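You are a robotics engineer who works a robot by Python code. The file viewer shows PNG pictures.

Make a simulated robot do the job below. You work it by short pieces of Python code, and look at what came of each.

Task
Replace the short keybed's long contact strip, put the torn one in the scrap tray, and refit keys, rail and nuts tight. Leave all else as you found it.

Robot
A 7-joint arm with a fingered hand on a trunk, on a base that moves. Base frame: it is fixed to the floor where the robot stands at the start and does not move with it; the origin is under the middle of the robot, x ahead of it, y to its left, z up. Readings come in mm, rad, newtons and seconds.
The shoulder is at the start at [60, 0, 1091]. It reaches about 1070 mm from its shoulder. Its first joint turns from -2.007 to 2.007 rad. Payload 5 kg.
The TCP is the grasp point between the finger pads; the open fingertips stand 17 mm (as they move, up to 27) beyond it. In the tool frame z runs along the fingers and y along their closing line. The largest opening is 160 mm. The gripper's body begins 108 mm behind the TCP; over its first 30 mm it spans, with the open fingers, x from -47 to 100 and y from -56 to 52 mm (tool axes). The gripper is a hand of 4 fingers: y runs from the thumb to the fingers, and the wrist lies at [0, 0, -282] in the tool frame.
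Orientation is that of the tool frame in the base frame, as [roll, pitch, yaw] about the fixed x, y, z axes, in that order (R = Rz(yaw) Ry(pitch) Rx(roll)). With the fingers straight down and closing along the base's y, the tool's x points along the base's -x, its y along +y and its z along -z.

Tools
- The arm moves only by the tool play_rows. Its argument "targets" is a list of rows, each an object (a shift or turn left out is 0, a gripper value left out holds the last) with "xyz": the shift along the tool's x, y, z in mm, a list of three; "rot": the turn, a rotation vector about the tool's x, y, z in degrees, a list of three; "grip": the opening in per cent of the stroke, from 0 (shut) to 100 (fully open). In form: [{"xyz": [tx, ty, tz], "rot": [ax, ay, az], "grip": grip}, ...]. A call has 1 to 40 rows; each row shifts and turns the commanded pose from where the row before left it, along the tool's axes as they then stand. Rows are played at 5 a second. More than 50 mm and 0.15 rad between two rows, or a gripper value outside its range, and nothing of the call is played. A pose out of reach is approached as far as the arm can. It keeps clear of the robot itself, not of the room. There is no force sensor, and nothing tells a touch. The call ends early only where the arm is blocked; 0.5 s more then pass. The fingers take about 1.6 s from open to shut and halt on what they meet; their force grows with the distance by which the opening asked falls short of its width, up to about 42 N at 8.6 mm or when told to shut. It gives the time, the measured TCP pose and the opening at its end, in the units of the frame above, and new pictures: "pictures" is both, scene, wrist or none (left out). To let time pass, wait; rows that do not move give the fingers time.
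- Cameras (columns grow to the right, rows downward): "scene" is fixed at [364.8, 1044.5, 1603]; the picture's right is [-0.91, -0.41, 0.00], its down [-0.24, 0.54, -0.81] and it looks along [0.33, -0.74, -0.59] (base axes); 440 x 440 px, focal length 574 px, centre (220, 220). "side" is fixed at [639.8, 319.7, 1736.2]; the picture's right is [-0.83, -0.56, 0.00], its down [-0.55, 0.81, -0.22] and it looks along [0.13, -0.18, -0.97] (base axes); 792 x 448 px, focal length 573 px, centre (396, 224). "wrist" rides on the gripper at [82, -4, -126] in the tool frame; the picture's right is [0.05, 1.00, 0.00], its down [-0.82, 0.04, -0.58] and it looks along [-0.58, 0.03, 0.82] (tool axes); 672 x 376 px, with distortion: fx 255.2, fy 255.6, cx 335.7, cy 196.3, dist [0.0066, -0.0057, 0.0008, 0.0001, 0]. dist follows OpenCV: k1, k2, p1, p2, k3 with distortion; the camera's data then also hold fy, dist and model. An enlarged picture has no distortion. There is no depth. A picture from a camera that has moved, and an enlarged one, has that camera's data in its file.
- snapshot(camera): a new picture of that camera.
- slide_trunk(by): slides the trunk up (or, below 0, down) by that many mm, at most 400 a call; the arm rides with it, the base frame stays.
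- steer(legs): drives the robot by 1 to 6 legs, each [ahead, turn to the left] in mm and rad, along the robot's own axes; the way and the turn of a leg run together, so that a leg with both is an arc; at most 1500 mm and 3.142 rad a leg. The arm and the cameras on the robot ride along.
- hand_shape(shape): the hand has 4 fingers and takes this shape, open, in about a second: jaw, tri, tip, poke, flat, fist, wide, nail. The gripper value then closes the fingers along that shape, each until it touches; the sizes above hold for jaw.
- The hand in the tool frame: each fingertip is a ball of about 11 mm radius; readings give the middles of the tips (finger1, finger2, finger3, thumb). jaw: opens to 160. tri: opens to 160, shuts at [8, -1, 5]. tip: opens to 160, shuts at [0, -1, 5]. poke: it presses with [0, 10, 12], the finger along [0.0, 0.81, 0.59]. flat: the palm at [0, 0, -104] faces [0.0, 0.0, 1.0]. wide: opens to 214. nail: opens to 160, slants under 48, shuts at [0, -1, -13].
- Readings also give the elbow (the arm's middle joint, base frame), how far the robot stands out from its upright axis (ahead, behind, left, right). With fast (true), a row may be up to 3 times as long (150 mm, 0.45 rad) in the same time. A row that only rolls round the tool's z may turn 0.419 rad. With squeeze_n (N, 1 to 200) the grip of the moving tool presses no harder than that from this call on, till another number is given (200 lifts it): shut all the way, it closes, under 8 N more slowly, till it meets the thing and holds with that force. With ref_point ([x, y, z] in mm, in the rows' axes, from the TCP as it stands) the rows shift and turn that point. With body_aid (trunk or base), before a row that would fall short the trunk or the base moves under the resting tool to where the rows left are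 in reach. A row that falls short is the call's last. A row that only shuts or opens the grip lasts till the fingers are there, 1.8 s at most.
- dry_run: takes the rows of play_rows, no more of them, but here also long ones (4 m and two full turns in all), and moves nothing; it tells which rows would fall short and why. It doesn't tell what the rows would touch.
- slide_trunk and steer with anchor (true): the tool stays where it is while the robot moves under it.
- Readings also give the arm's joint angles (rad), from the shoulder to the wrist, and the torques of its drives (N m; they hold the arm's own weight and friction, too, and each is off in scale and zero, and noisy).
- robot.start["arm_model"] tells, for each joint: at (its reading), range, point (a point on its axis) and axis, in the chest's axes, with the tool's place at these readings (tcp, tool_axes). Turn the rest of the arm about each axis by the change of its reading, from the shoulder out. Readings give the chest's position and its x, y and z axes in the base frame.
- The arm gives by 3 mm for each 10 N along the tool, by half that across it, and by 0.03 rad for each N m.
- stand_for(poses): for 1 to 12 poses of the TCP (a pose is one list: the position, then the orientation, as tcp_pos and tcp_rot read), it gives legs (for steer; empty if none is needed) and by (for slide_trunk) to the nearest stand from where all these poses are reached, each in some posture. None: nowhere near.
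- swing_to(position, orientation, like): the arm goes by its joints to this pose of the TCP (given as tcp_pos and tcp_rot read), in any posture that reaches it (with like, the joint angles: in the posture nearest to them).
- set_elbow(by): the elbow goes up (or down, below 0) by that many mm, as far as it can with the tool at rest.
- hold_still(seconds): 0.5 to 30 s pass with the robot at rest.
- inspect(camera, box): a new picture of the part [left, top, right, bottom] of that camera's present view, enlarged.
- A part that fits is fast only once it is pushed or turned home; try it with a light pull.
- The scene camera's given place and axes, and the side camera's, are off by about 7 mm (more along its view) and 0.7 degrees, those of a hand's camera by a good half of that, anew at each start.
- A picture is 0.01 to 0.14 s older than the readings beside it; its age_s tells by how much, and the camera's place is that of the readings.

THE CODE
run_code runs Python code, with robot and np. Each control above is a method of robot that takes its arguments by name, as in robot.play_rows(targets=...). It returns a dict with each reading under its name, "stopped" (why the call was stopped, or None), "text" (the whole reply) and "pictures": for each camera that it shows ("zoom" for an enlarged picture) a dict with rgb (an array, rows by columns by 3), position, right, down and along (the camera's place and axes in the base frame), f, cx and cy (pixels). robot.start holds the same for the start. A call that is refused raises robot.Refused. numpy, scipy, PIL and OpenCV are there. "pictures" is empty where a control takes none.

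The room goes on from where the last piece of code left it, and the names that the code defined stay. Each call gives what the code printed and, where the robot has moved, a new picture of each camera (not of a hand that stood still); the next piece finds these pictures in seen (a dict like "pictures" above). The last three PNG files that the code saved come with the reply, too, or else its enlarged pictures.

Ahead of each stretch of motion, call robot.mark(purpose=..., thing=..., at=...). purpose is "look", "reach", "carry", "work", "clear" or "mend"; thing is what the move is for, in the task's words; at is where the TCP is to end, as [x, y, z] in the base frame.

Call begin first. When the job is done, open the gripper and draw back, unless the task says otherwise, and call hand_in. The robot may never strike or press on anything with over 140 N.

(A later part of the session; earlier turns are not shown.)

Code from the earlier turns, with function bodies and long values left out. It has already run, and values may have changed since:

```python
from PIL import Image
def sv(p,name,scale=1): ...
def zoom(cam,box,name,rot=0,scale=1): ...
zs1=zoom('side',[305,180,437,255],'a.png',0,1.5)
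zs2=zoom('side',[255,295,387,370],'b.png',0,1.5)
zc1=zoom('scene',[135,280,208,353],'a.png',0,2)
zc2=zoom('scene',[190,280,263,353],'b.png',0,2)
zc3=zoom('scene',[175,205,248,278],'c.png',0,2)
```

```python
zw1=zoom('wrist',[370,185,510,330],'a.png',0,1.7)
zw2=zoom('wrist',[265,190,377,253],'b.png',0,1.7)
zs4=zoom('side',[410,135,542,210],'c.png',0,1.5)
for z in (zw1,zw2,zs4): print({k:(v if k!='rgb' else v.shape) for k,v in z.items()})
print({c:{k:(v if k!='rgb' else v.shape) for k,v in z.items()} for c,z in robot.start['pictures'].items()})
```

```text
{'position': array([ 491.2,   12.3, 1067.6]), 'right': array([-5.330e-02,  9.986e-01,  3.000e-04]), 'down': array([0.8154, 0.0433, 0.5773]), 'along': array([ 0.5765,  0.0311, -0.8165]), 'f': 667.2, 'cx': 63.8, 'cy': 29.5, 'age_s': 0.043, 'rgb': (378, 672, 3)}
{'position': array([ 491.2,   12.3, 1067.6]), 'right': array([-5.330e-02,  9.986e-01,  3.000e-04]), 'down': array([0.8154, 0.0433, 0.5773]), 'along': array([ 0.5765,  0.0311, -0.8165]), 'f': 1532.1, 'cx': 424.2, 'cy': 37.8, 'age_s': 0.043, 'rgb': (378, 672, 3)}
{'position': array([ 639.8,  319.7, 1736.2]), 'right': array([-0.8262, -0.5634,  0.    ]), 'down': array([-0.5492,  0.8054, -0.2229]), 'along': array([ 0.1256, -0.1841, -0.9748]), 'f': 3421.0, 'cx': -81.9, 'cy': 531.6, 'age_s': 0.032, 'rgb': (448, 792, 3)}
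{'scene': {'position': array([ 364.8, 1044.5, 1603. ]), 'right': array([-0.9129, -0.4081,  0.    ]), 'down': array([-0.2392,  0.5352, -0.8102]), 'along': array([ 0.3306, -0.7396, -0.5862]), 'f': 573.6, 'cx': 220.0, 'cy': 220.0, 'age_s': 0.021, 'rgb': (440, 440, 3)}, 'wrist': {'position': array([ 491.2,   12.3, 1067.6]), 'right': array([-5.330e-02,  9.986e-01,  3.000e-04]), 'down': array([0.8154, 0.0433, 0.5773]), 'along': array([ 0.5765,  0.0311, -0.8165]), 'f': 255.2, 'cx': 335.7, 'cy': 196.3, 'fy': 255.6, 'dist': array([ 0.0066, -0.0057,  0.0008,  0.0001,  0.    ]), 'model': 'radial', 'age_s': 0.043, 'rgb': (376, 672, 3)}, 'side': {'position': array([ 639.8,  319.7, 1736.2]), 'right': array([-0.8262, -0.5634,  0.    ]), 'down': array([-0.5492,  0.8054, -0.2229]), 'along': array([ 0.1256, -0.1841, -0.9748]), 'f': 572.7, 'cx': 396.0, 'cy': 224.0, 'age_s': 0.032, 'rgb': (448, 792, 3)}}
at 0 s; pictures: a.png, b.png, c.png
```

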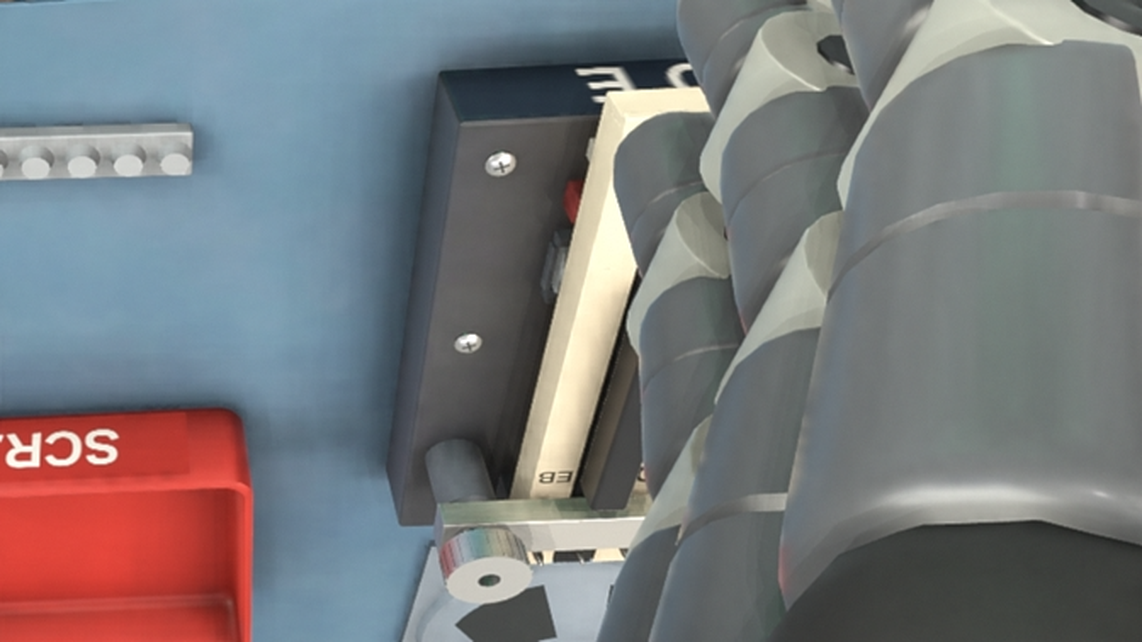

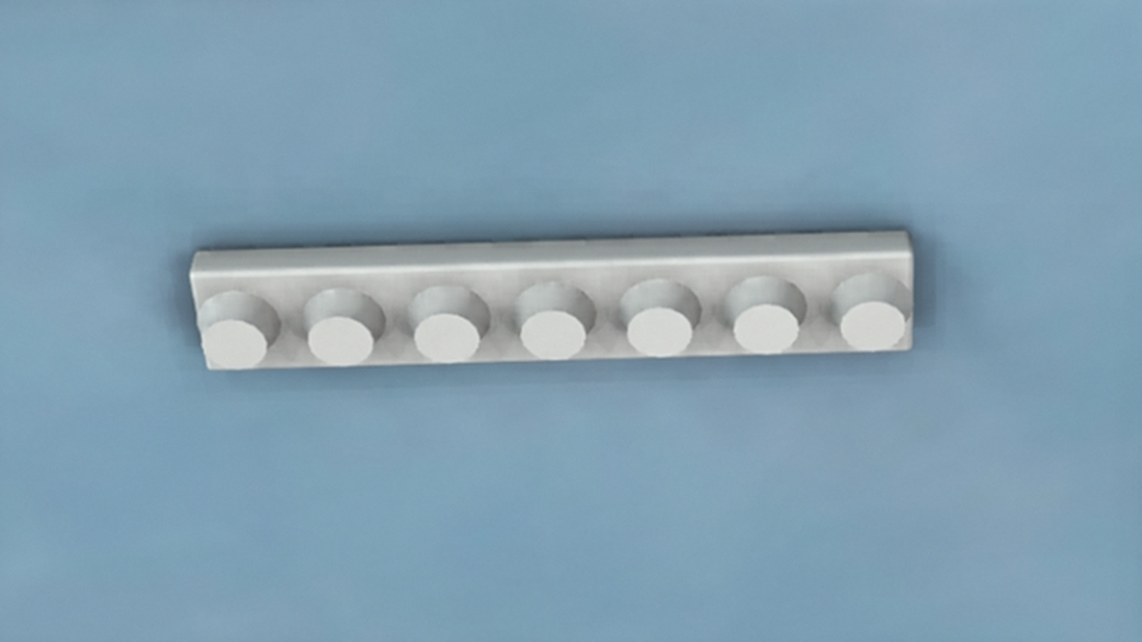

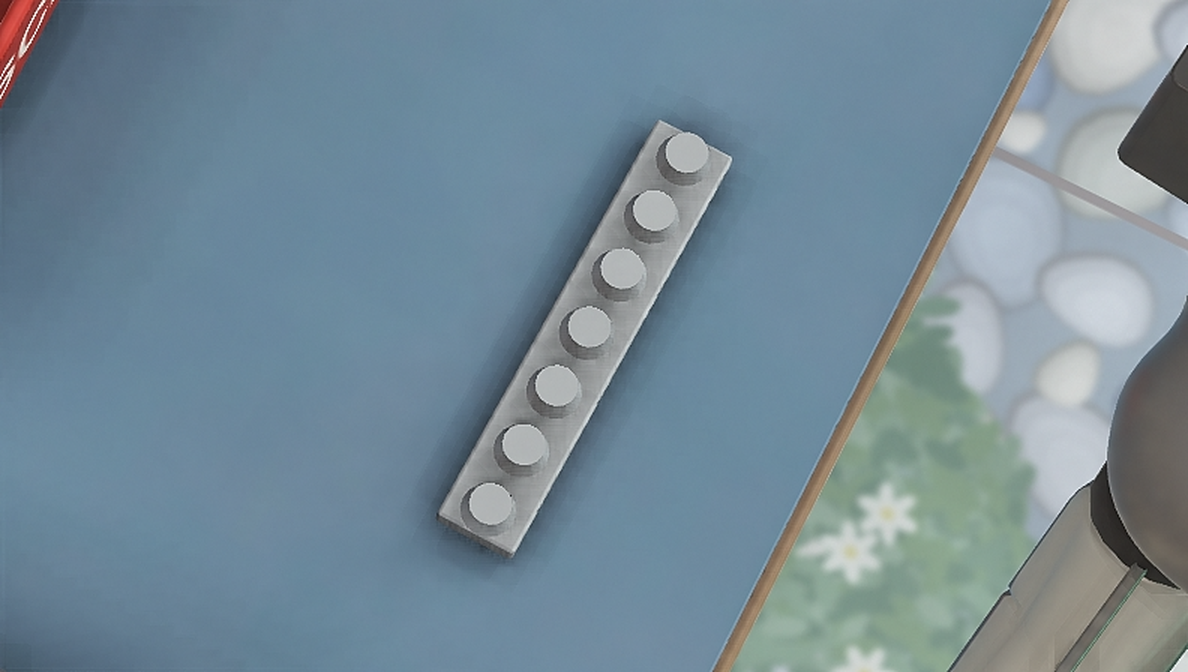

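```python
from scipy.spatial.transform import Rotation as Rot
from scipy.optimize import least_squares
import cv2
np.set_printoptions(precision=2,suppress=True,linewidth=160)
zs5=zoom('side',[370,200,502,275],'a.png',0,1.5)
zs6=zoom('side',[300,335,432,410],'b.png',0,1.5)
zc4=zoom('scene',[225,195,298,268],'c.png',0,2)
```

```text
at 0 s; pictures: a.png, b.png, c.png
```

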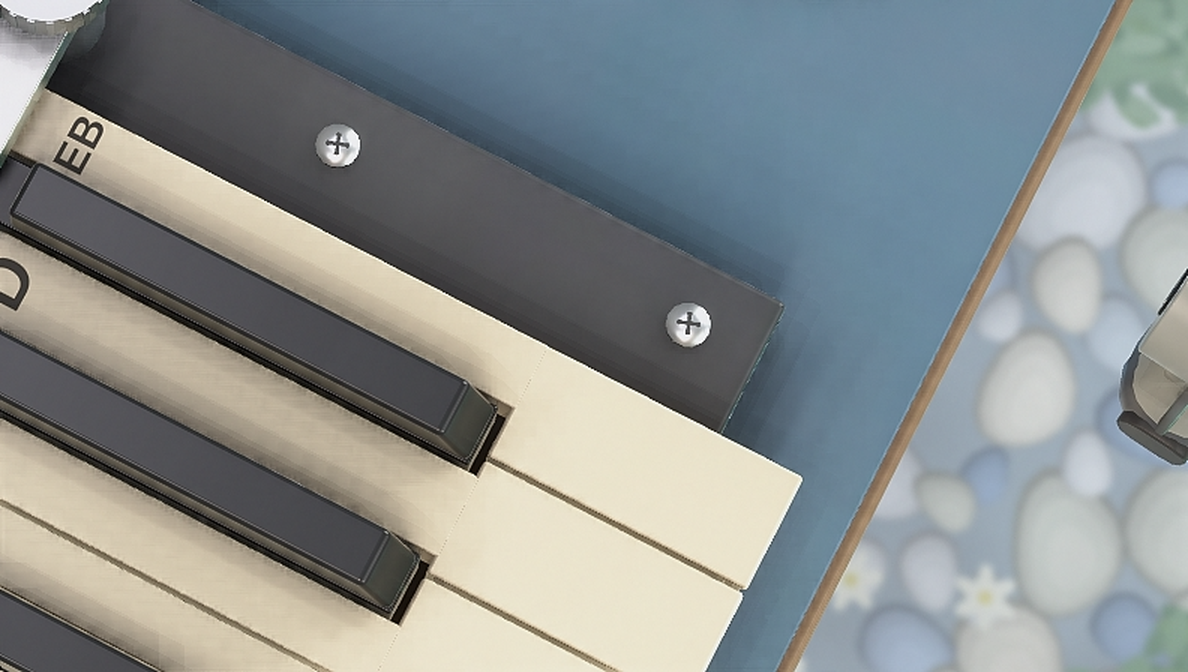

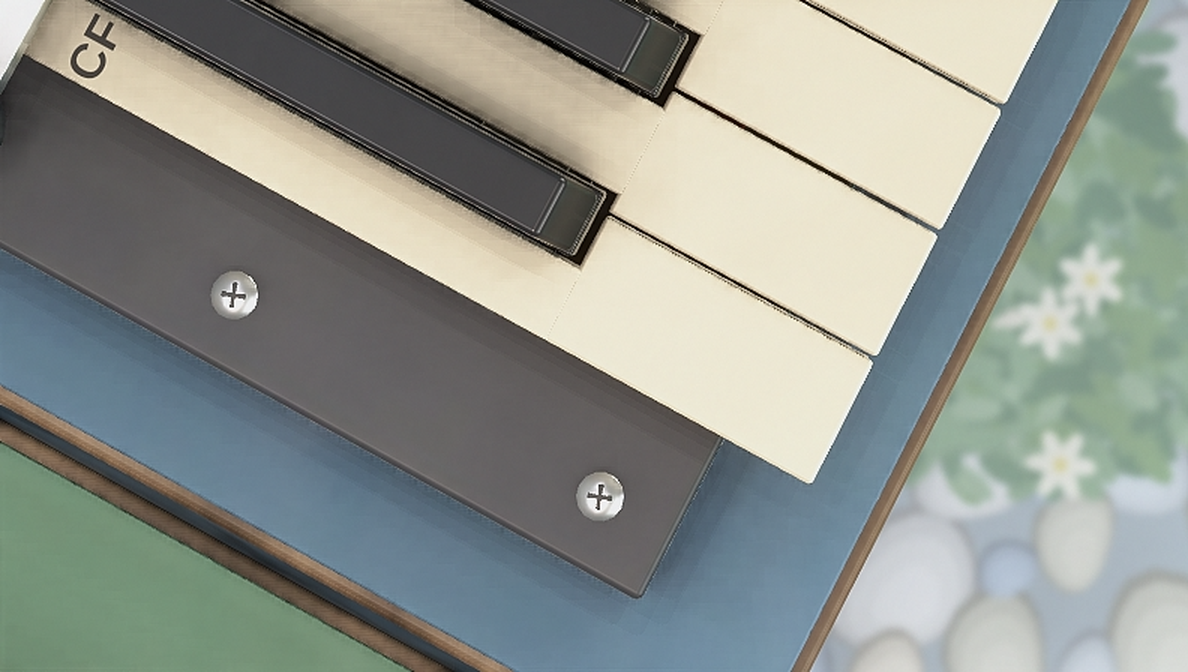

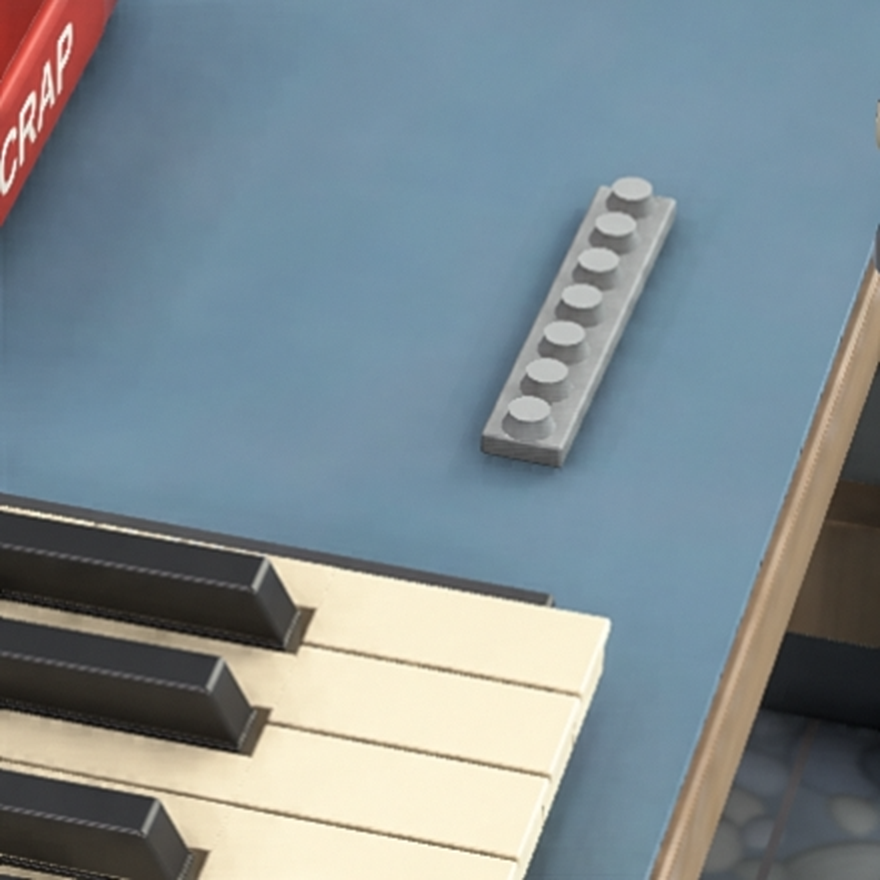

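```python
def tcpRT(r):
    return Rot.from_euler('xyz',r['tcp_rot']).as_matrix(), np.array(r['tcp_pos'],float)
OBS=[]  # (name, cam, pic, u, v)
def ob(cam,pic,s,**pts):
    for n,(u,v) in pts.items(): OBS.append((n,cam,pic,u/s,v/s))
ob('side',zs1,1.5,nutR=(630,130),scrRR=(920.5,324),cRR=(482,35),kRR=(443,172))
ob('side',zs2,1.5,nutL=(311,481.5),scrRL=(637.5,651),cRL=(118,443),kRL=(236,306))
ob('side',zs5,1.5,scrFR=(688.5,323.5),cFR=(783,303),kFR=(802,478))
ob('side',zs6,1.5,scrFL=(600,496),cFL=(640,597),kFL=(810,484))
ob('side',zs4,1.5,d1=(686.5,152),d7=(490,503.5),d4=(589,326.5))
ob('scene',zc1,2,nutL=(319,252),scrRL=(677,535),cRL=(70,463),kRL=(199,243))
ob('scene',zc2,2,scrFL=(456,636),cFL=(523,714),kFL=(688,501))
ob('scene',zc3,2,nutR=(392,189),kRR=(213,311))
ob('scene',zc4,2,d1=(632,189),d7=(528,409),d4=(581,296),kFR=(610,619),cFR=(552,595))
ob('wrist',zw1,1.7,nutR=(489,580),scrRR=(468.5,345),scrFR=(501,166),cFR=(459,123),cRR=(398,525))
ob('wrist',zw2,1.7,d1=(234.5,344),d7=(872.5,326),d4=(553,335))
CORR={'side':np.zeros(6),'scene':np.zeros(6),'wrist':np.zeros(6)}
def camRT(cam,pic,corr=None):
    c=CORR[cam] if corr is None else corr
    R=np.stack([pic['right'],pic['down'],pic['along']],1)
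    U,_,Vt=np.linalg.svd(R); R=U@Vt
    return R@Rot.from_rotvec(c[3:]).as_matrix(), np.array(pic['position'])+R@c[:3]
def proj(cam,pic,P,corr=None):
    R,t=camRT(cam,pic,corr); q=(np.asarray(P,float)-t)@R
    x=q[...,0]/q[...,2]; y=q[...,1]/q[...,2]
    if 'dist' in pic:
        k1,k2,p1,p2,k3=pic['dist']; r2=x*x+y*y; d=1+k1*r2+k2*r2*r2
        x,y=x*d+2*p1*x*y+p2*(r2+2*x*x), y*d+p1*(r2+2*y*y)+2*p2*x*y
    return np.stack([pic['f']*x+pic['cx'],pic.get('fy',pic['f'])*y+pic['cy']],-1)
def ray(cam,pic,u,v):
    R,t=camRT(cam,pic); d=R@np.array([(u-pic['cx'])/pic['f'],(v-pic['cy'])/pic.get('fy',pic['f']),1]); return t,d/np.linalg.norm(d)
def onz(cam,pic,u,v,z,s=1):
    t,d=ray(cam,pic,u/s,v/s); return t+d*(z-t[2])/d[2]
def tri(rays):
    A=np.zeros((3,3));b=np.zeros(3)
    for t,d in rays:
        M=np.eye(3)-np.outer(d,d);A+=M;b+=M@t
    return np.linalg.solve(A,b)
names=sorted({o[0] for o in OBS})
P0={n:tri([ray(o[1],o[2],o[3],o[4]) for o in OBS if o[0]==n]) for n in names}
def res(x):
    C={'side':x[0:6],'scene':x[6:12],'wrist':x[12:18]}; P=dict(zip(names,x[18:].reshape(-1,3)))
    r=[]
    for n,c,p,u,v in OBS: r+=list((proj(c,p,P[n],C[c])-[u,v])/0.7)
    for c,s in (('side',1),('scene',1),('wrist',.55)):
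        r+=list(C[c][:3]/(np.array([4,4,6])*s))+list(C[c][3:]/(0.007*s))
    for g in (['nutL','nutR'],['scrRR','scrRL','scrFR','scrFL'],['cRR','cRL','cFR','cFL'],['d1','d4','d7']):
        for a in g[1:]: r.append((P[a][2]-P[g[0]][2])/0.1)
    return np.array(r)
x0=np.concatenate([np.zeros(18)]+[P0[n] for n in names])
s=least_squares(res,x0,x_scale='jac')
print(s.cost, s.x[:18].reshape(3,6)*[1,1,1,57.3,57.3,57.3])
PT=dict(zip(names,s.x[18:].reshape(-1,3)))
for n in names: print(n,PT[n],P0[n])
print(s.fun[:2*len(OBS)].reshape(-1,2).T*0.7)
CORR={'side':s.x[0:6],'scene':s.x[6:12],'wrist':s.x[12:18]}
```

```text
12.374533176926297 [[ 0.56  0.02  5.06 -0.   -0.2   0.02]
 [-0.39  3.42 -2.09  0.65 -0.22  0.45]
 [-0.61  0.98 -2.13  0.08  0.12  0.09]]
cFL [634.97 396.6  844.7 ] [630.41 396.74 836.  ]
cFR [667.9  111.52 844.59] [665.18 110.91 838.66]
cRL [811.67 416.91 844.63] [809.32 416.91 832.77]
cRR [844.26 131.89 844.64] [842.59 130.42 844.29]
d1 [703.87 -35.56 830.43] [701.56 -36.95 824.08]
d4 [700.55   3.12 830.44] [698.13   2.04 824.31]
d7 [697.23  41.77 830.41] [694.75  40.92 824.33]
kFL [622.17 364.94 864.68] [617.67 364.62 855.36]
kFR [647.95 140.27 865.65] [644.41 135.39 851.55]
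kRL [804.84 385.72 865.98] [802.66 385.32 854.06]
kRR [830.38 160.89 866.68] [830.19 155.51 849.6 ]
nutL [774.22 399.58 887.62] [771.7  399.51 876.63]
nutR [803.71 140.69 887.64] [801.28 140.38 882.08]
scrFL [649.61 387.24 846.43] [645.32 387.11 836.55]
scrFR [679.63 124.48 846.46] [677.15 122.94 847.85]
scrRL [718.88 394.91 846.43] [715.41 394.75 835.55]
scrRR [748.73 132.39 846.45] [746.37 131.   847.31]
[[-0.11 -0.23  0.14  0.11 -0.64 -0.03  0.23  0.11 -0.1   0.24  0.12 -0.23  0.19  0.41 -0.23  0.08 -0.06  0.77 -0.01 -0.29 -0.14  0.23 -0.06 -0.51  0.2  -0.15
  -0.35  0.26  0.03 -0.17  0.17 -0.34 -0.38 -0.34  0.44  1.09 -0.19  0.11 -0.06]
 [-0.02  0.1  -0.52  0.03  0.03  0.19  0.1   0.03  0.19  0.08  0.03  0.15 -0.69  0.1   0.17  0.03  0.03 -0.2  -0.32 -0.12 -0.02 -0.31  1.17 -0.01  0.47 -0.02
  -0.16 -0.18  0.08  0.   -0.42  0.22 -0.52 -0.07  0.74 -0.23 -0.34  0.24  0.  ]]
at 0 s; pictures: none, as the robot has not moved
```

```python
zoom('scene',[285,140,375,230],'a.png',0,2)
zoom('side',[470,170,650,280],'b.png',0,1.5)
zoom('wrist',[100,140,260,280],'c.png',0,1.5)
```

```text
at 0 s; pictures: a.png, b.png, c.png
```

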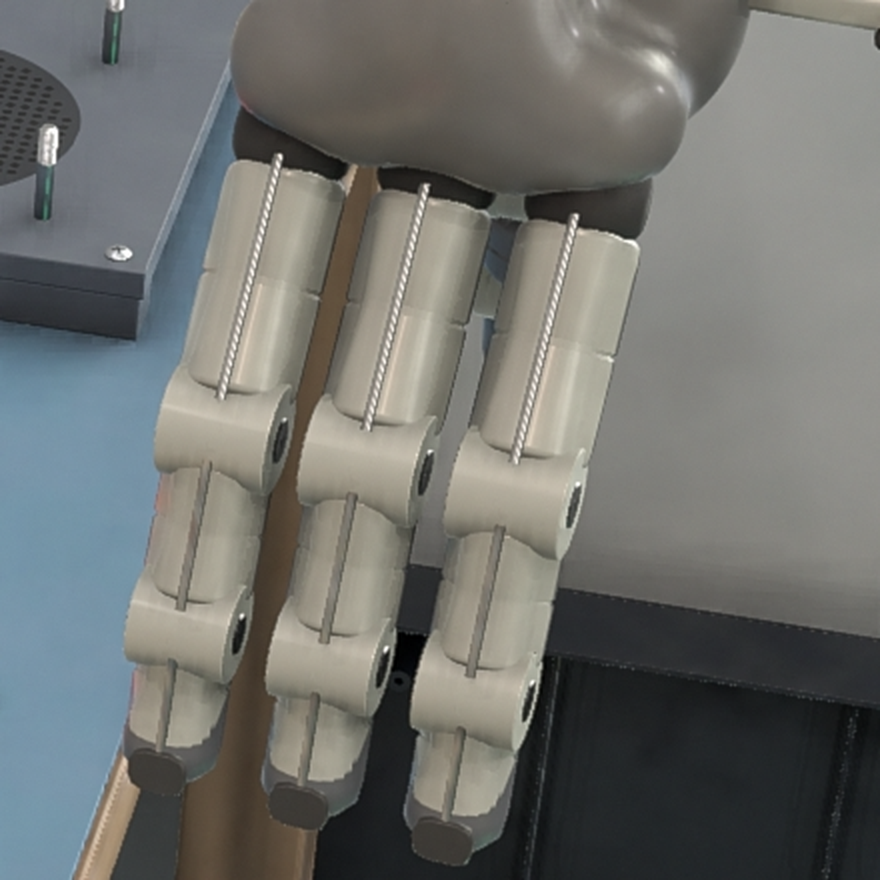

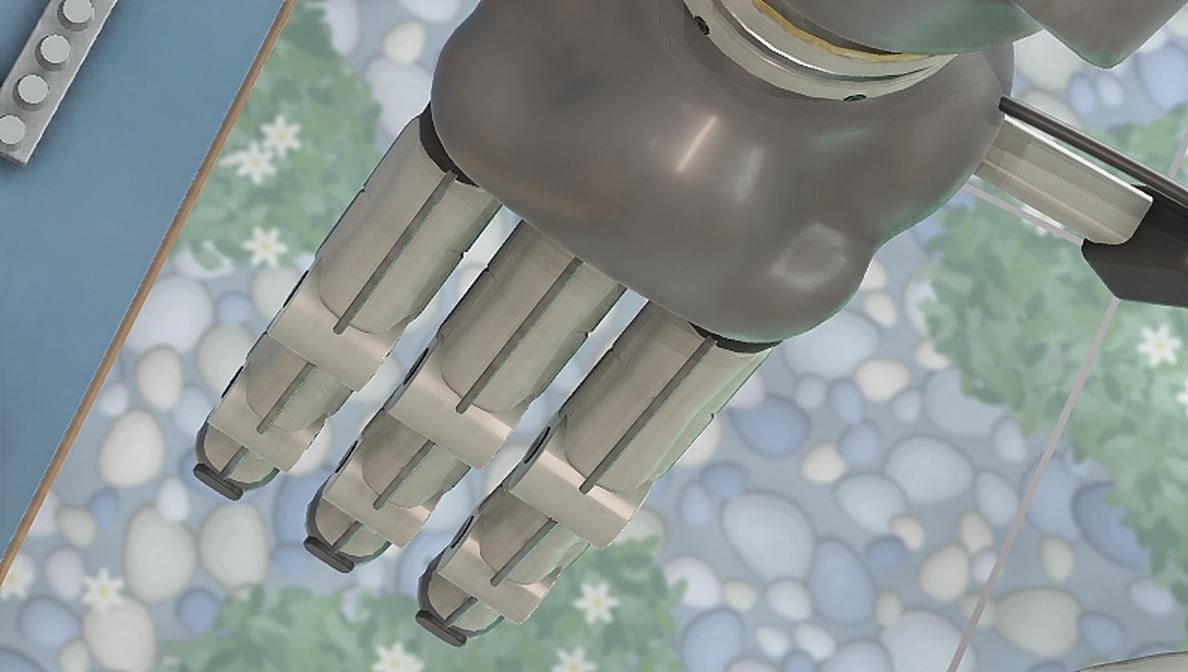

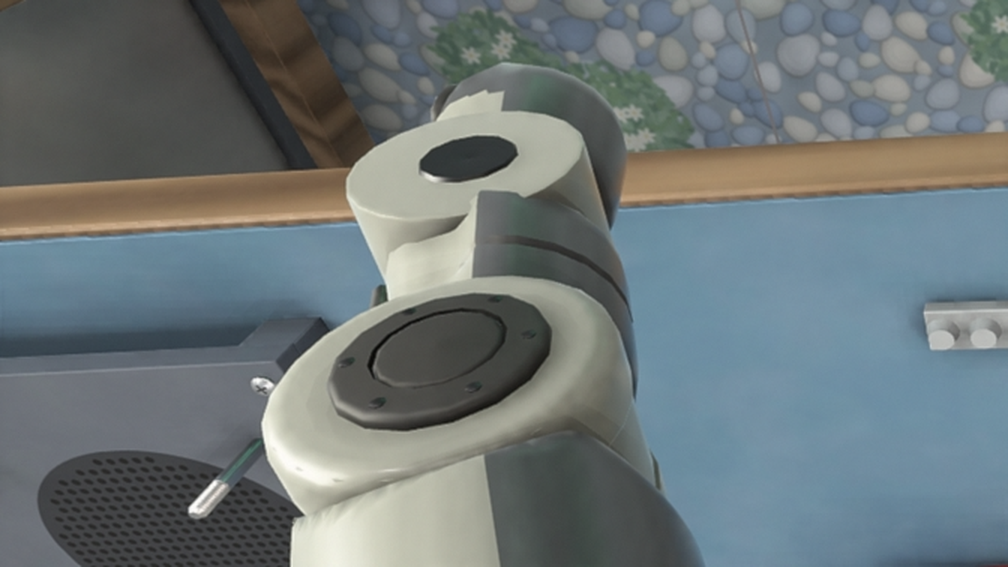

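```python
from PIL import ImageDraw
def ortho(cam,pic,xr,yr,z,ppm=1.5,grid=50,frame=None,name=None):
    # picture: up=+x, left=+y
    H=int((xr[1]-xr[0])*ppm);W=int((yr[1]-yr[0])*ppm)
    X=xr[1]-(np.arange(H)+.5)/ppm; Y=yr[1]-(np.arange(W)+.5)/ppm
    XX,YY=np.meshgrid(X,Y,indexing='ij'); P=np.stack([XX,YY,np.full_like(XX,z)],-1)
    if frame is not None: P=frame(P)
    uv=proj(cam,pic,P).astype(np.float32)-0.5
    im=Image.fromarray(cv2.remap(np.asarray(pic['rgb']).astype(np.uint8),uv[...,0],uv[...,1],cv2.INTER_CUBIC))
    d=ImageDraw.Draw(im)
    if grid:
        for x in np.arange(np.ceil(xr[0]/grid)*grid,xr[1],grid):
            r=(xr[1]-x)*ppm; d.text((2,r-10),'%g'%x,fill=(255,255,0))
            for y in np.arange(np.ceil(yr[0]/grid)*grid,yr[1],grid):
                c=(yr[1]-y)*ppm; d.line([c-3,r,c+3,r],fill=(255,0,255)); d.line([c,r-3,c,r+3],fill=(255,0,255))
        for y in np.arange(np.ceil(yr[0]/grid)*grid,yr[1],grid): d.text(((yr[1]-y)*ppm+2,2),'%g'%y,fill=(255,255,0))
    if name: im.save(name)
    return im
S0=robot.start['pictures']
ortho('side',S0['side'],(520,1200),(-350,550),822,1.4,name='a.png')
ortho('scene',S0['scene'],(520,1200),(-450,550),822,1.2,name='b.png')
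print(tri([ray('scene',zc1,80/2,567/2), (PT['cRL'],np.array([0,0,1.]))]), tri([ray('scene',zc2,521/2,825/2), (PT['cFL'],np.array([0,0,1.]))]), tri([ray('wrist',zw1,440/1.7,72/1.7), (PT['cFR'],np.array([0,0,1.]))]))
```

```text
[811.81 417.01 822.23] [635.05 396.64 821.54] [667.81 111.68 822.3 ]
at 0 s; pictures: a.png, b.png
```

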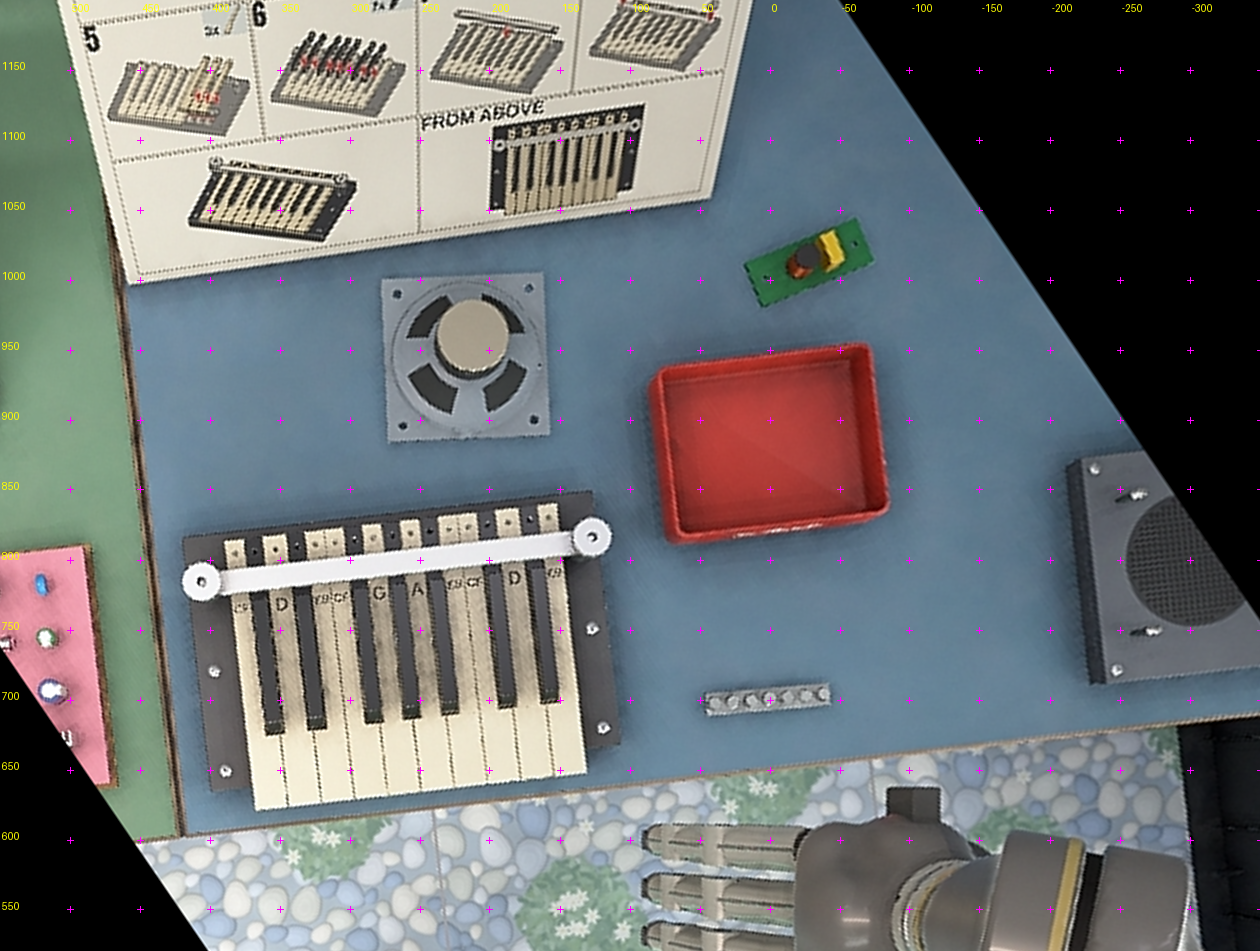

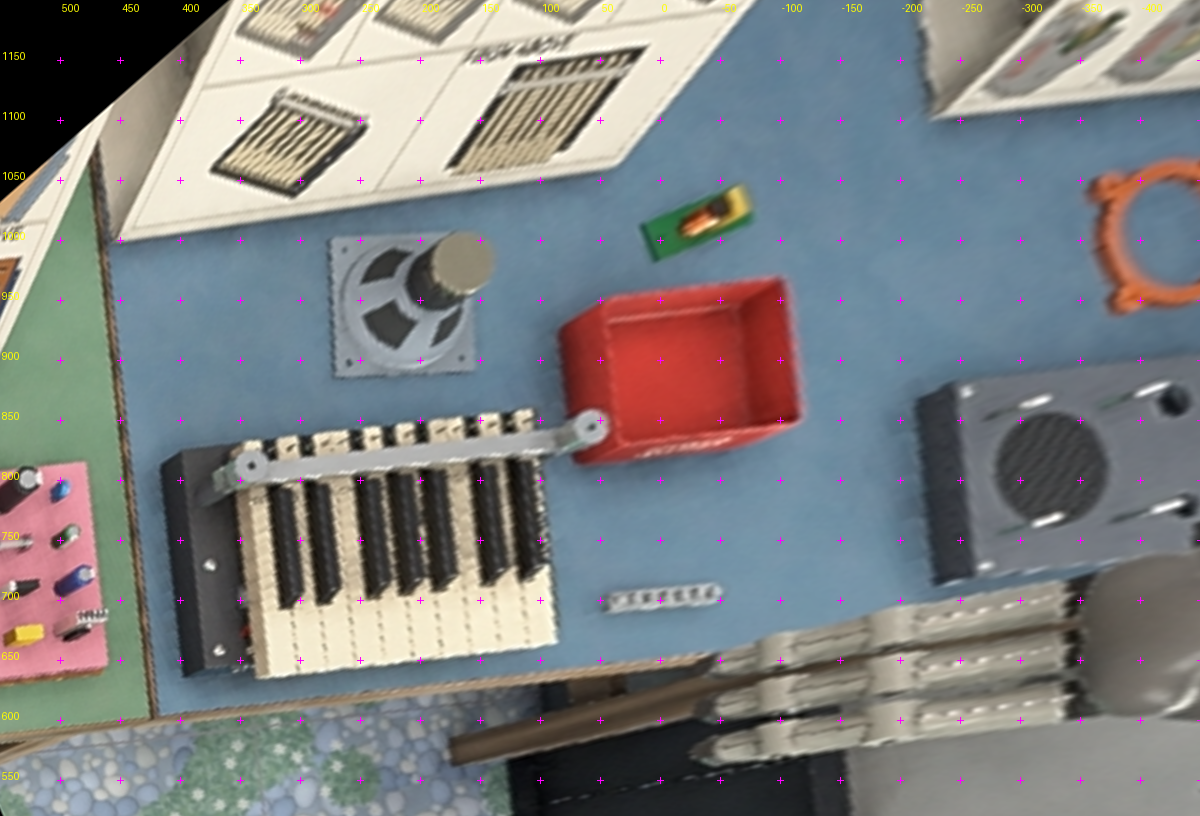

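```python
d=(PT['nutL']-PT['nutR'])+(PT['scrFL']-PT['scrFR'])+(PT['scrRL']-PT['scrRR'])
YAW=np.arctan2(-d[0],d[1]); print(np.degrees(YAW))
KO=(PT['nutL']+PT['nutR'])/2; KO[2]=0
KR=Rot.from_euler('z',YAW).as_matrix()
def K2B(p): return np.asarray(p,float)@KR.T+KO
def B2K(p): return (np.asarray(p,float)-KO)@KR
for n in names: print(n,B2K(PT[n]))
zk=robot.inspect(camera='side',box=[270,225,470,340])['pictures']['zoom']
ortho('side',zk,(-170,35),(-75,75),866,6,grid=10,frame=K2B,name='a.png')
def tk(*a): return B2K(tri([ray(c,p,u/s,v/s) for c,p,s,u,v in a]))
print('black top front-left C#',tk(('side',zs6,1.5,536,236),('scene',zc2,2,343,297)))
print('black top rear-left C#',tk(('side',zs2,1.5,497,351),('scene',zc1,2,491,197)))
print('pin tip D',tk(('side',zs2,1.5,380,150),('scene',zc1,2,333,83)))
print('pin tip E2',tk(('side',zs1,1.5,470,217),('scene',zc3,2,247,311)))
print('rail corner', B2K(onz('scene',zc1,252,359,876,2)),B2K(onz('scene',zc1,350,376,876,2)))
for nm,(u,v) in dict(railtop=(350,376),railbot=(351,407),nutbot=(322,355),nuttop=(322,313),keybot=(679,551),keytop=(688,501)).items():
    pic=zc2 if nm.startswith('key') else zc1
    for z in (855,866,870,876,880,887.6): print(nm,B2K(onz('scene',pic,u,v,z,2)),end=' ')
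    print()
```

```text
6.501336234385169
cFL [-138.68  143.09  844.7 ]
cFR [-138.24 -143.89  844.59]
cRL [ 39.18 143.26 844.63]
cRR [  39.29 -143.61  844.64]
d1 [-119.16 -294.09  830.43]
d4 [-118.08 -255.29  830.44]
d7 [-117.   -216.51  830.41]
kFL [-154.98  113.08  864.68]
kFR [-154.81 -113.06  865.65]
kRL [ 28.86 113.04 865.98]
kRR [  28.78 -113.23  866.68]
nutL [  0.   130.28 887.62]
nutR [  -0.   -130.28  887.64]
scrFL [-125.2   132.13  846.43]
scrFR [-125.12 -132.33  846.46]
scrRL [-55.51 131.91 846.43]
scrRR [ -55.57 -132.3   846.45]
black top front-left C# [-97.36  98.99 876.93]
black top rear-left C# [-14.41  98.86 874.68]
pin tip D [ 19.53  79.57 872.56]
pin tip E2 [  19.67 -107.    872.97]
rail corner [  6.43 143.52 876.  ] [ -8.91 142.58 876.  ]
railtop [  0.52 122.94 855.  ] railtop [ -4.42 133.23 866.  ] railtop [ -6.21 136.97 870.  ] railtop [ -8.91 142.58 876.  ] railtop [-10.7  146.32 880.  ] railtop [-14.11 153.43 887.6 ] 
railbot [ -2.14 129.1  855.  ] railbot [ -7.04 139.3  866.  ] railbot [ -8.82 143.01 870.  ] railbot [-11.49 148.57 876.  ] railbot [-13.27 152.28 880.  ] railbot [-16.66 159.32 887.6 ] 
nutbot [  6.35 119.96 855.  ] nutbot [  1.33 130.29 866.  ] nutbot [ -0.5  134.05 870.  ] nutbot [ -3.24 139.68 876.  ] nutbot [ -5.06 143.44 880.  ] nutbot [ -8.53 150.58 887.6 ] 
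nuttop [  9.86 111.39 855.  ] nuttop [  4.78 121.85 866.  ] nuttop [  2.94 125.65 870.  ] nuttop [  0.17 131.36 876.  ] nuttop [ -1.68 135.16 880.  ] nuttop [ -5.18 142.38 887.6 ] 
keybot [-154.21  114.05  855.  ] keybot [-156.86  124.47  866.  ] keybot [-157.83  128.25  870.  ] keybot [-159.28  133.94  876.  ] keybot [-160.24  137.73  880.  ] keybot [-162.08  144.92  887.6 ] 
keytop [-152.77  103.74  855.  ] keytop [-155.45  114.31  866.  ] keytop [-156.42  118.15  870.  ] keytop [-157.88  123.92  876.  ] keytop [-158.86  127.76  880.  ] keytop [-160.71  135.07  887.6 ]
at 0 s; pictures: a.png
```

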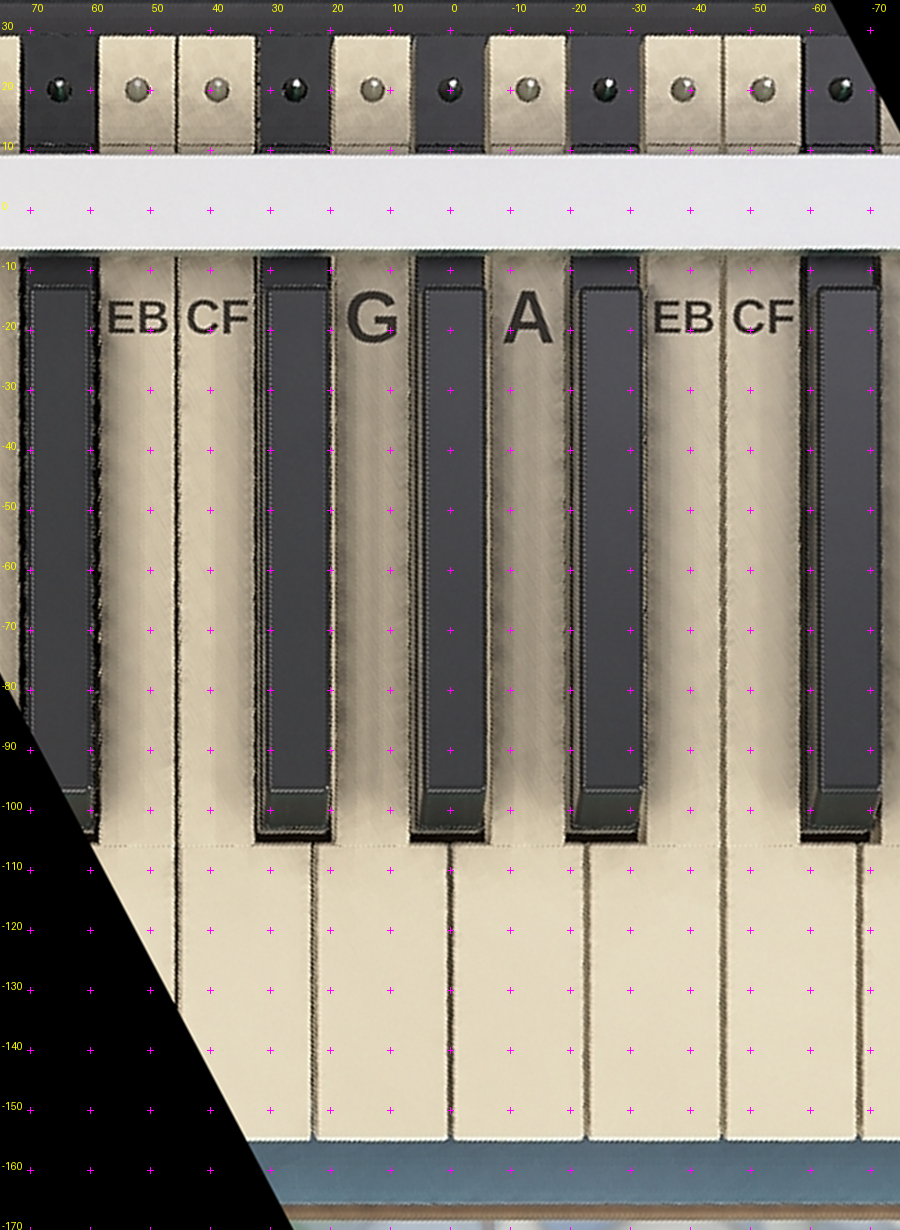

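```python
zoom('side',[480,200,792,448],'a.png',0,1.3)
ortho('side',S0['side'],(-500,900),(-900,700),0,0.7,grid=100,name='b.png')
def Rdown(yaw_deg):  # fingers down; yaw 0: tool y along keybed +v, tool x toward the robot
    return Rot.from_euler('z',YAW+np.radians(yaw_deg)).as_matrix()@np.diag([-1.,1,-1])
def pose(pK,yaw): return list(np.round(K2B(pK),1))+list(np.round(Rot.from_matrix(Rdown(yaw)).as_euler('xyz'),3))
r=robot.stand_for(poses=[pose([0,130,890],0),pose([0,-130,890],0),pose([140,100,830],0),pose([140,100,930],0),pose([80,-430,830],0),pose([-118,-255,830],90)])
print(r['text'])
```

```text
legs: [[0.0, 0.464], [335.4, 0.0], [0.0, -0.464]]
by: 0.0
at 0 s; pictures: scene, wrist, side, a.png, b.png
```

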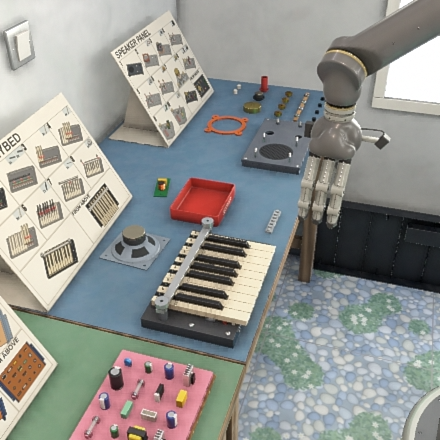

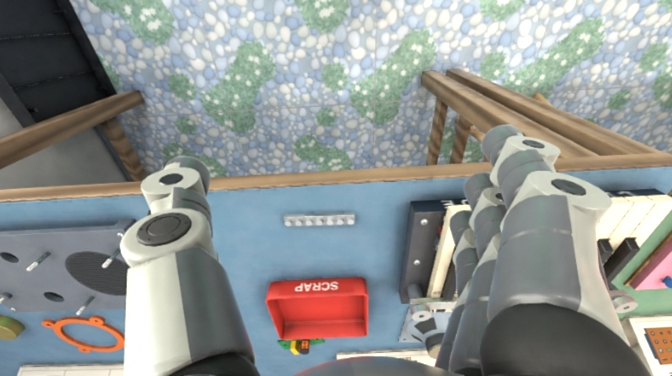

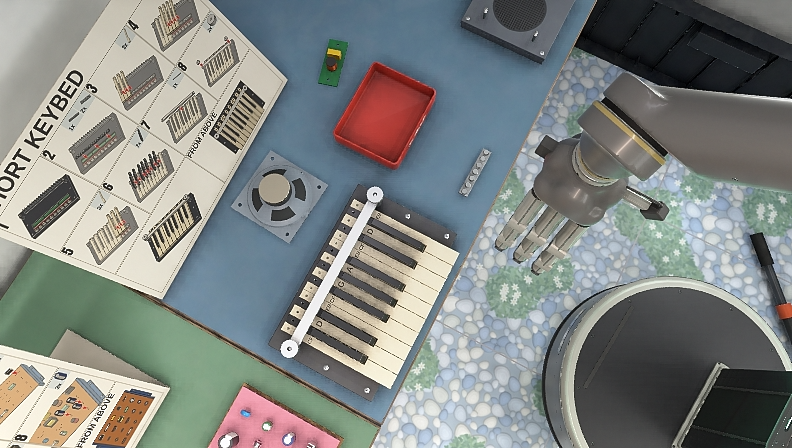

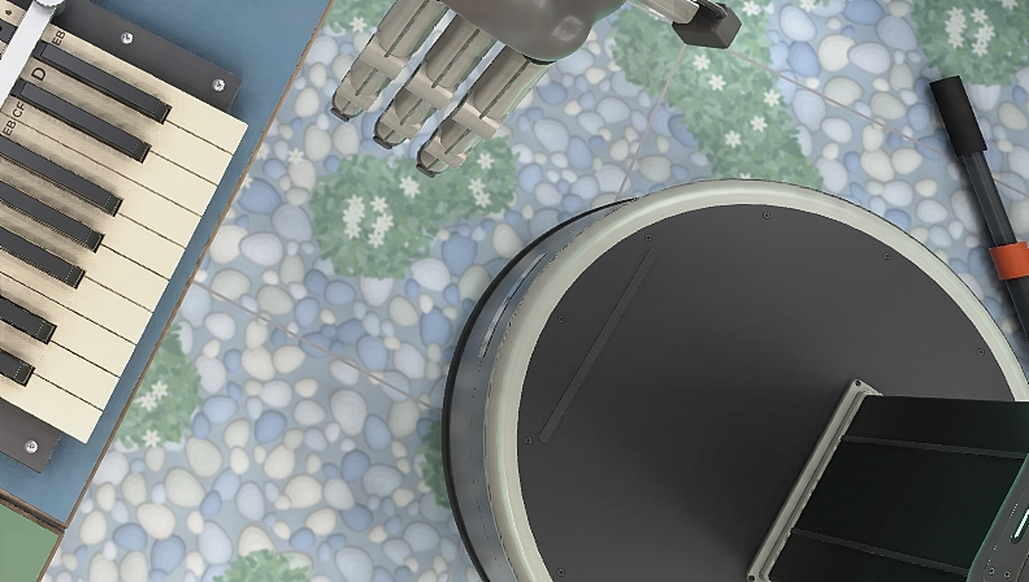

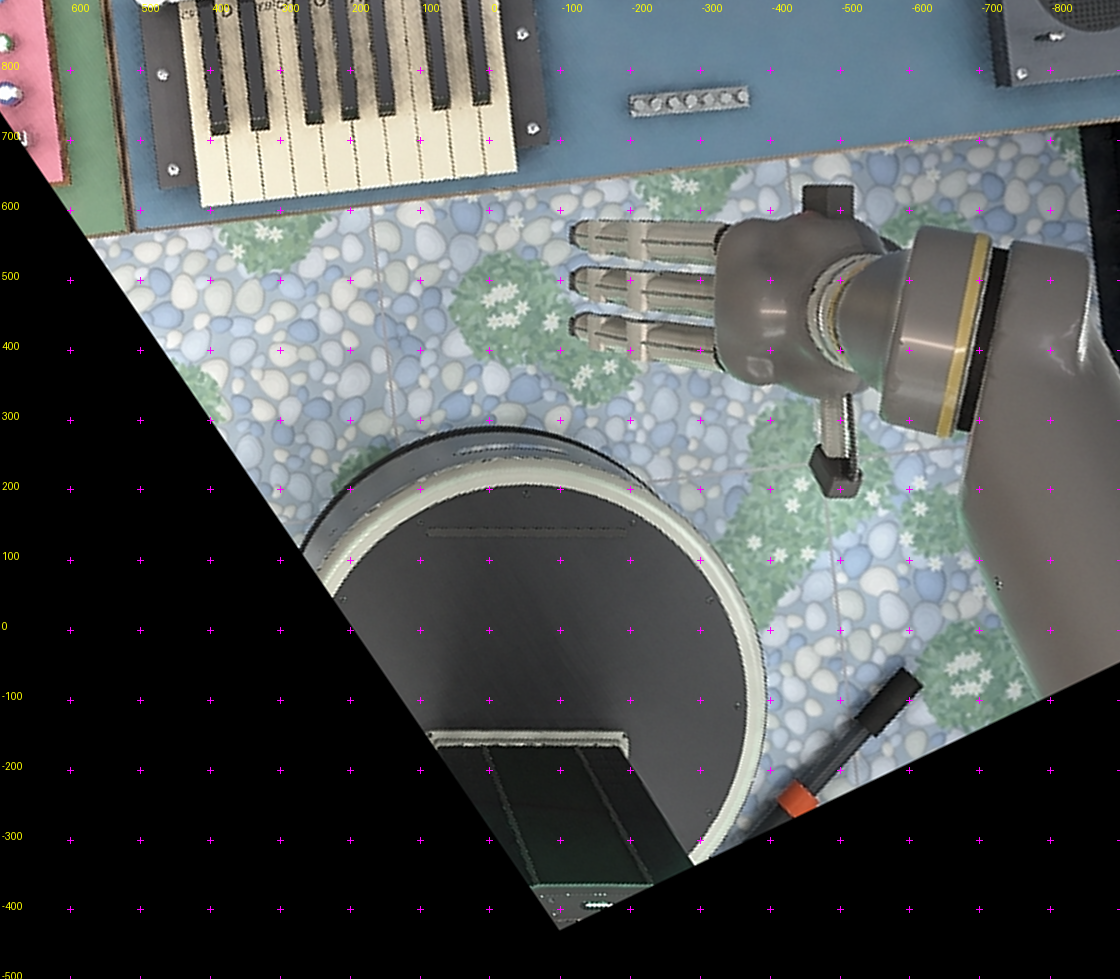

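```python
AM=robot.start['arm_model']
def fk(q):
    R=np.eye(3);t=np.zeros(3);el=None
    for i in range(7):
        a=np.array(AM['axis'][i]);a=a/np.linalg.norm(a);p=np.array(AM['point'][i])
        Ri=Rot.from_rotvec(a*(q[i]-AM['at'][i])).as_matrix()
        t=t+R@(p-Ri@p);R=R@Ri
        if i==2: el=R@np.array(AM['point'][3])+t
    return R@np.array(AM['tool_axes']).T,R@np.array(AM['tcp'])+t,el
def show(r):
    R,p=tcpRT(r); 
    M=KR.T@R@np.diag([-1.,1,-1]); e=Rot.from_matrix(M).as_euler('xyz',degrees=True)
    print('t',r['time'],'K',B2K(p),'rpy',e,'w',r['width'],'stop',r['stopped'])
    print('  q',np.array(r['joint angles']),'tq',np.array(r['joint torques']),'tips',r['fingertips'])
robot.mark(purpose='reach',thing='left nut',at=[774,400,890])
r=robot.hand_shape(shape='nail'); show(r)
r=robot.steer(legs=[[220,0.6]]); show(r); print(r['text'])
LAST=r
```

```text
t 0.9 K [-242.25 -228.98  941.7 ] rpy [ 0.03  0.   -6.47] w 159.8 stop None
  q [ 0.09  0.38  0.15  1.86 -0.36  1.06 -1.77] tq [  0.47 -31.59  -1.62 -10.28   0.01   0.17  -0.25] tips [[30.2, 123.8, -14.3], [-0.3, 89.6, 7.0], [-29.9, 124.1, -14.1], [0.1, -92.6, 3.4]]
t 3.2 K [-98.15 139.07 942.1 ] rpy [-0.03  0.   27.57] w 159.8 stop None
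  q [ 0.09  0.38  0.15  1.86 -0.36  1.06 -1.77] tq [  0.17 -31.38  -1.76 -10.62  -0.05   0.2   -0.18] tips [[30.2, 122.4, -13.4], [0.0, 89.9, 6.3], [-30.2, 121.4, -13.3], [0.1, -92.6, 3.4]]
time: 3.2
tcp_pos: [675.7, 397.2, 942.1]
tcp_rot: [-3.141, 0.0, -2.547]
width: 159.8
shape: nail
fingertips: [[30.2, 122.4, -13.4], [0.0, 89.9, 6.3], [-30.2, 121.4, -13.3], [0.1, -92.6, 3.4]]
joint angles: [0.094, 0.382, 0.15, 1.857, -0.356, 1.061, -1.768]
joint torques: [0.17, -31.38, -1.76, -10.62, -0.05, 0.2, -0.18]
elbow: [414.1, 189.0, 1437.3]
trunk travel left (down, up): [-700.0, 290.0]
robot x, y, heading: [207.5, 63.3, 0.593]
stands out: [629.0, 302.0, 345.0, 345.0]
chest position: [208.8, 64.9, 1091.1]
chest axes: [[0.8289, 0.5594, -0.0004], [-0.5594, 0.8289, -0.0002], [0.0002, 0.0004, 1.0]]
at 3 s; pictures: scene, wrist, side
```

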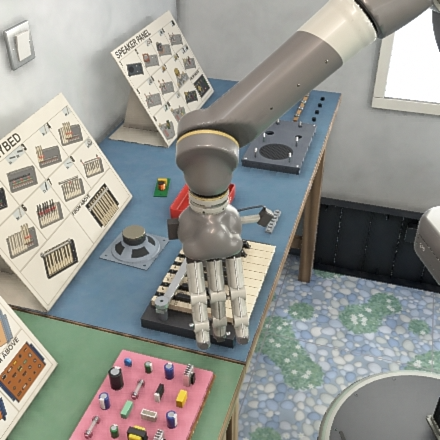

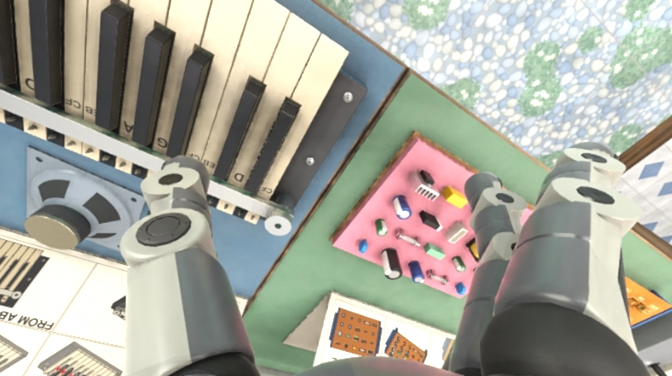

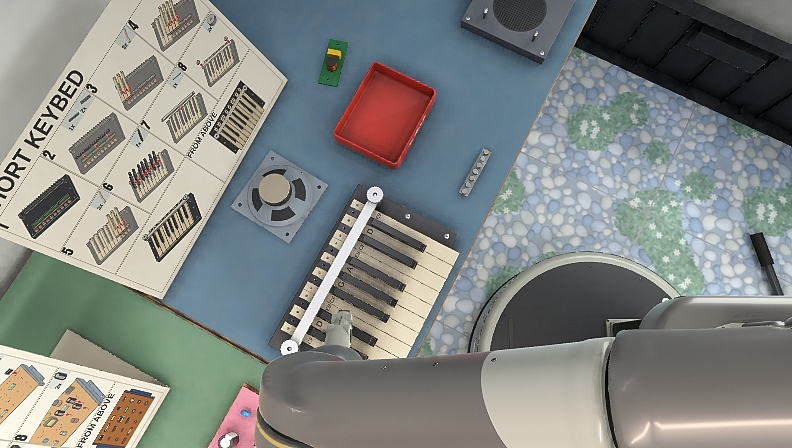

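```python
SZ={'wrist':(672,376),'side':(792,448),'scene':(440,440)}
FULL={'side':S0['side'],'scene':S0['scene']}
def full(cam):
    if cam=='wrist': return robot.snapshot(camera='wrist')['pictures']['wrist']
    return FULL[cam]
def zat(cam,P,zf=6,fp=None):
    fp=full(cam) if fp is None else fp
    u,v=proj(cam,fp,P); W,H=SZ[cam]; w,h=W/zf,H/zf
    l=min(max(u-w/2,0),W-w); t=min(max(v-h/2,0),H-h)
    return robot.inspect(camera=cam,box=[int(l),int(t),int(l+w),int(t+h)])['pictures']['zoom']
def patch(cam,pic,pK,half=12,ppm=8):
    return np.asarray(ortho(cam,pic,(pK[0]-half,pK[0]+half),(pK[1]-half,pK[1]+half),pK[2],ppm,grid=0,frame=K2B))
def sheet(ims,name,cols=5,labels=None,cross=True):
    h=max(i.shape[0] for i in ims);w=max(i.shape[1] for i in ims);rows=(len(ims)+cols-1)//cols
    S=Image.new('RGB',(w*min(cols,len(ims)),h*rows));d=ImageDraw.Draw(S)
    for k,i in enumerate(ims):
        x,y=(k%cols)*w,(k//cols)*h; S.paste(Image.fromarray(i),(x,y))
        if cross:
            cx,cy=x+i.shape[1]/2,y+i.shape[0]/2
            d.line([cx-6,cy,cx+6,cy],fill=(255,0,0));d.line([cx,cy-6,cx,cy+6],fill=(255,0,0))
        if labels: d.text((x+2,y+2),str(labels[k]),fill=(255,255,0))
    S.save(name)
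LM={n:B2K(PT[n]) for n in names}
LM.update(tD=np.array([-18,79.5,866.]),tG=np.array([-18,13,866.]),tA=np.array([-18,-13,866.]),tD2=np.array([-18,-79.5,866.]),tEF=np.array([-18,45.5,866.]),tBC=np.array([-18,-45.5,866.]),tC=np.array([-18,107,866.]),tE2=np.array([-18,-107,866.]))
fw=full('wrist')
L=['nutL','scrRL','scrFL','kFL','cFL','tC','tD','tEF','tG','tD2']
ims=[];ims2=[]
for n in L:
    ims.append(patch('wrist',zat('wrist',K2B(LM[n]),6,fw),LM[n],15,7))
sheet(ims,'a.png',5,L)
```

```text
at 3 s; pictures: a.png
```

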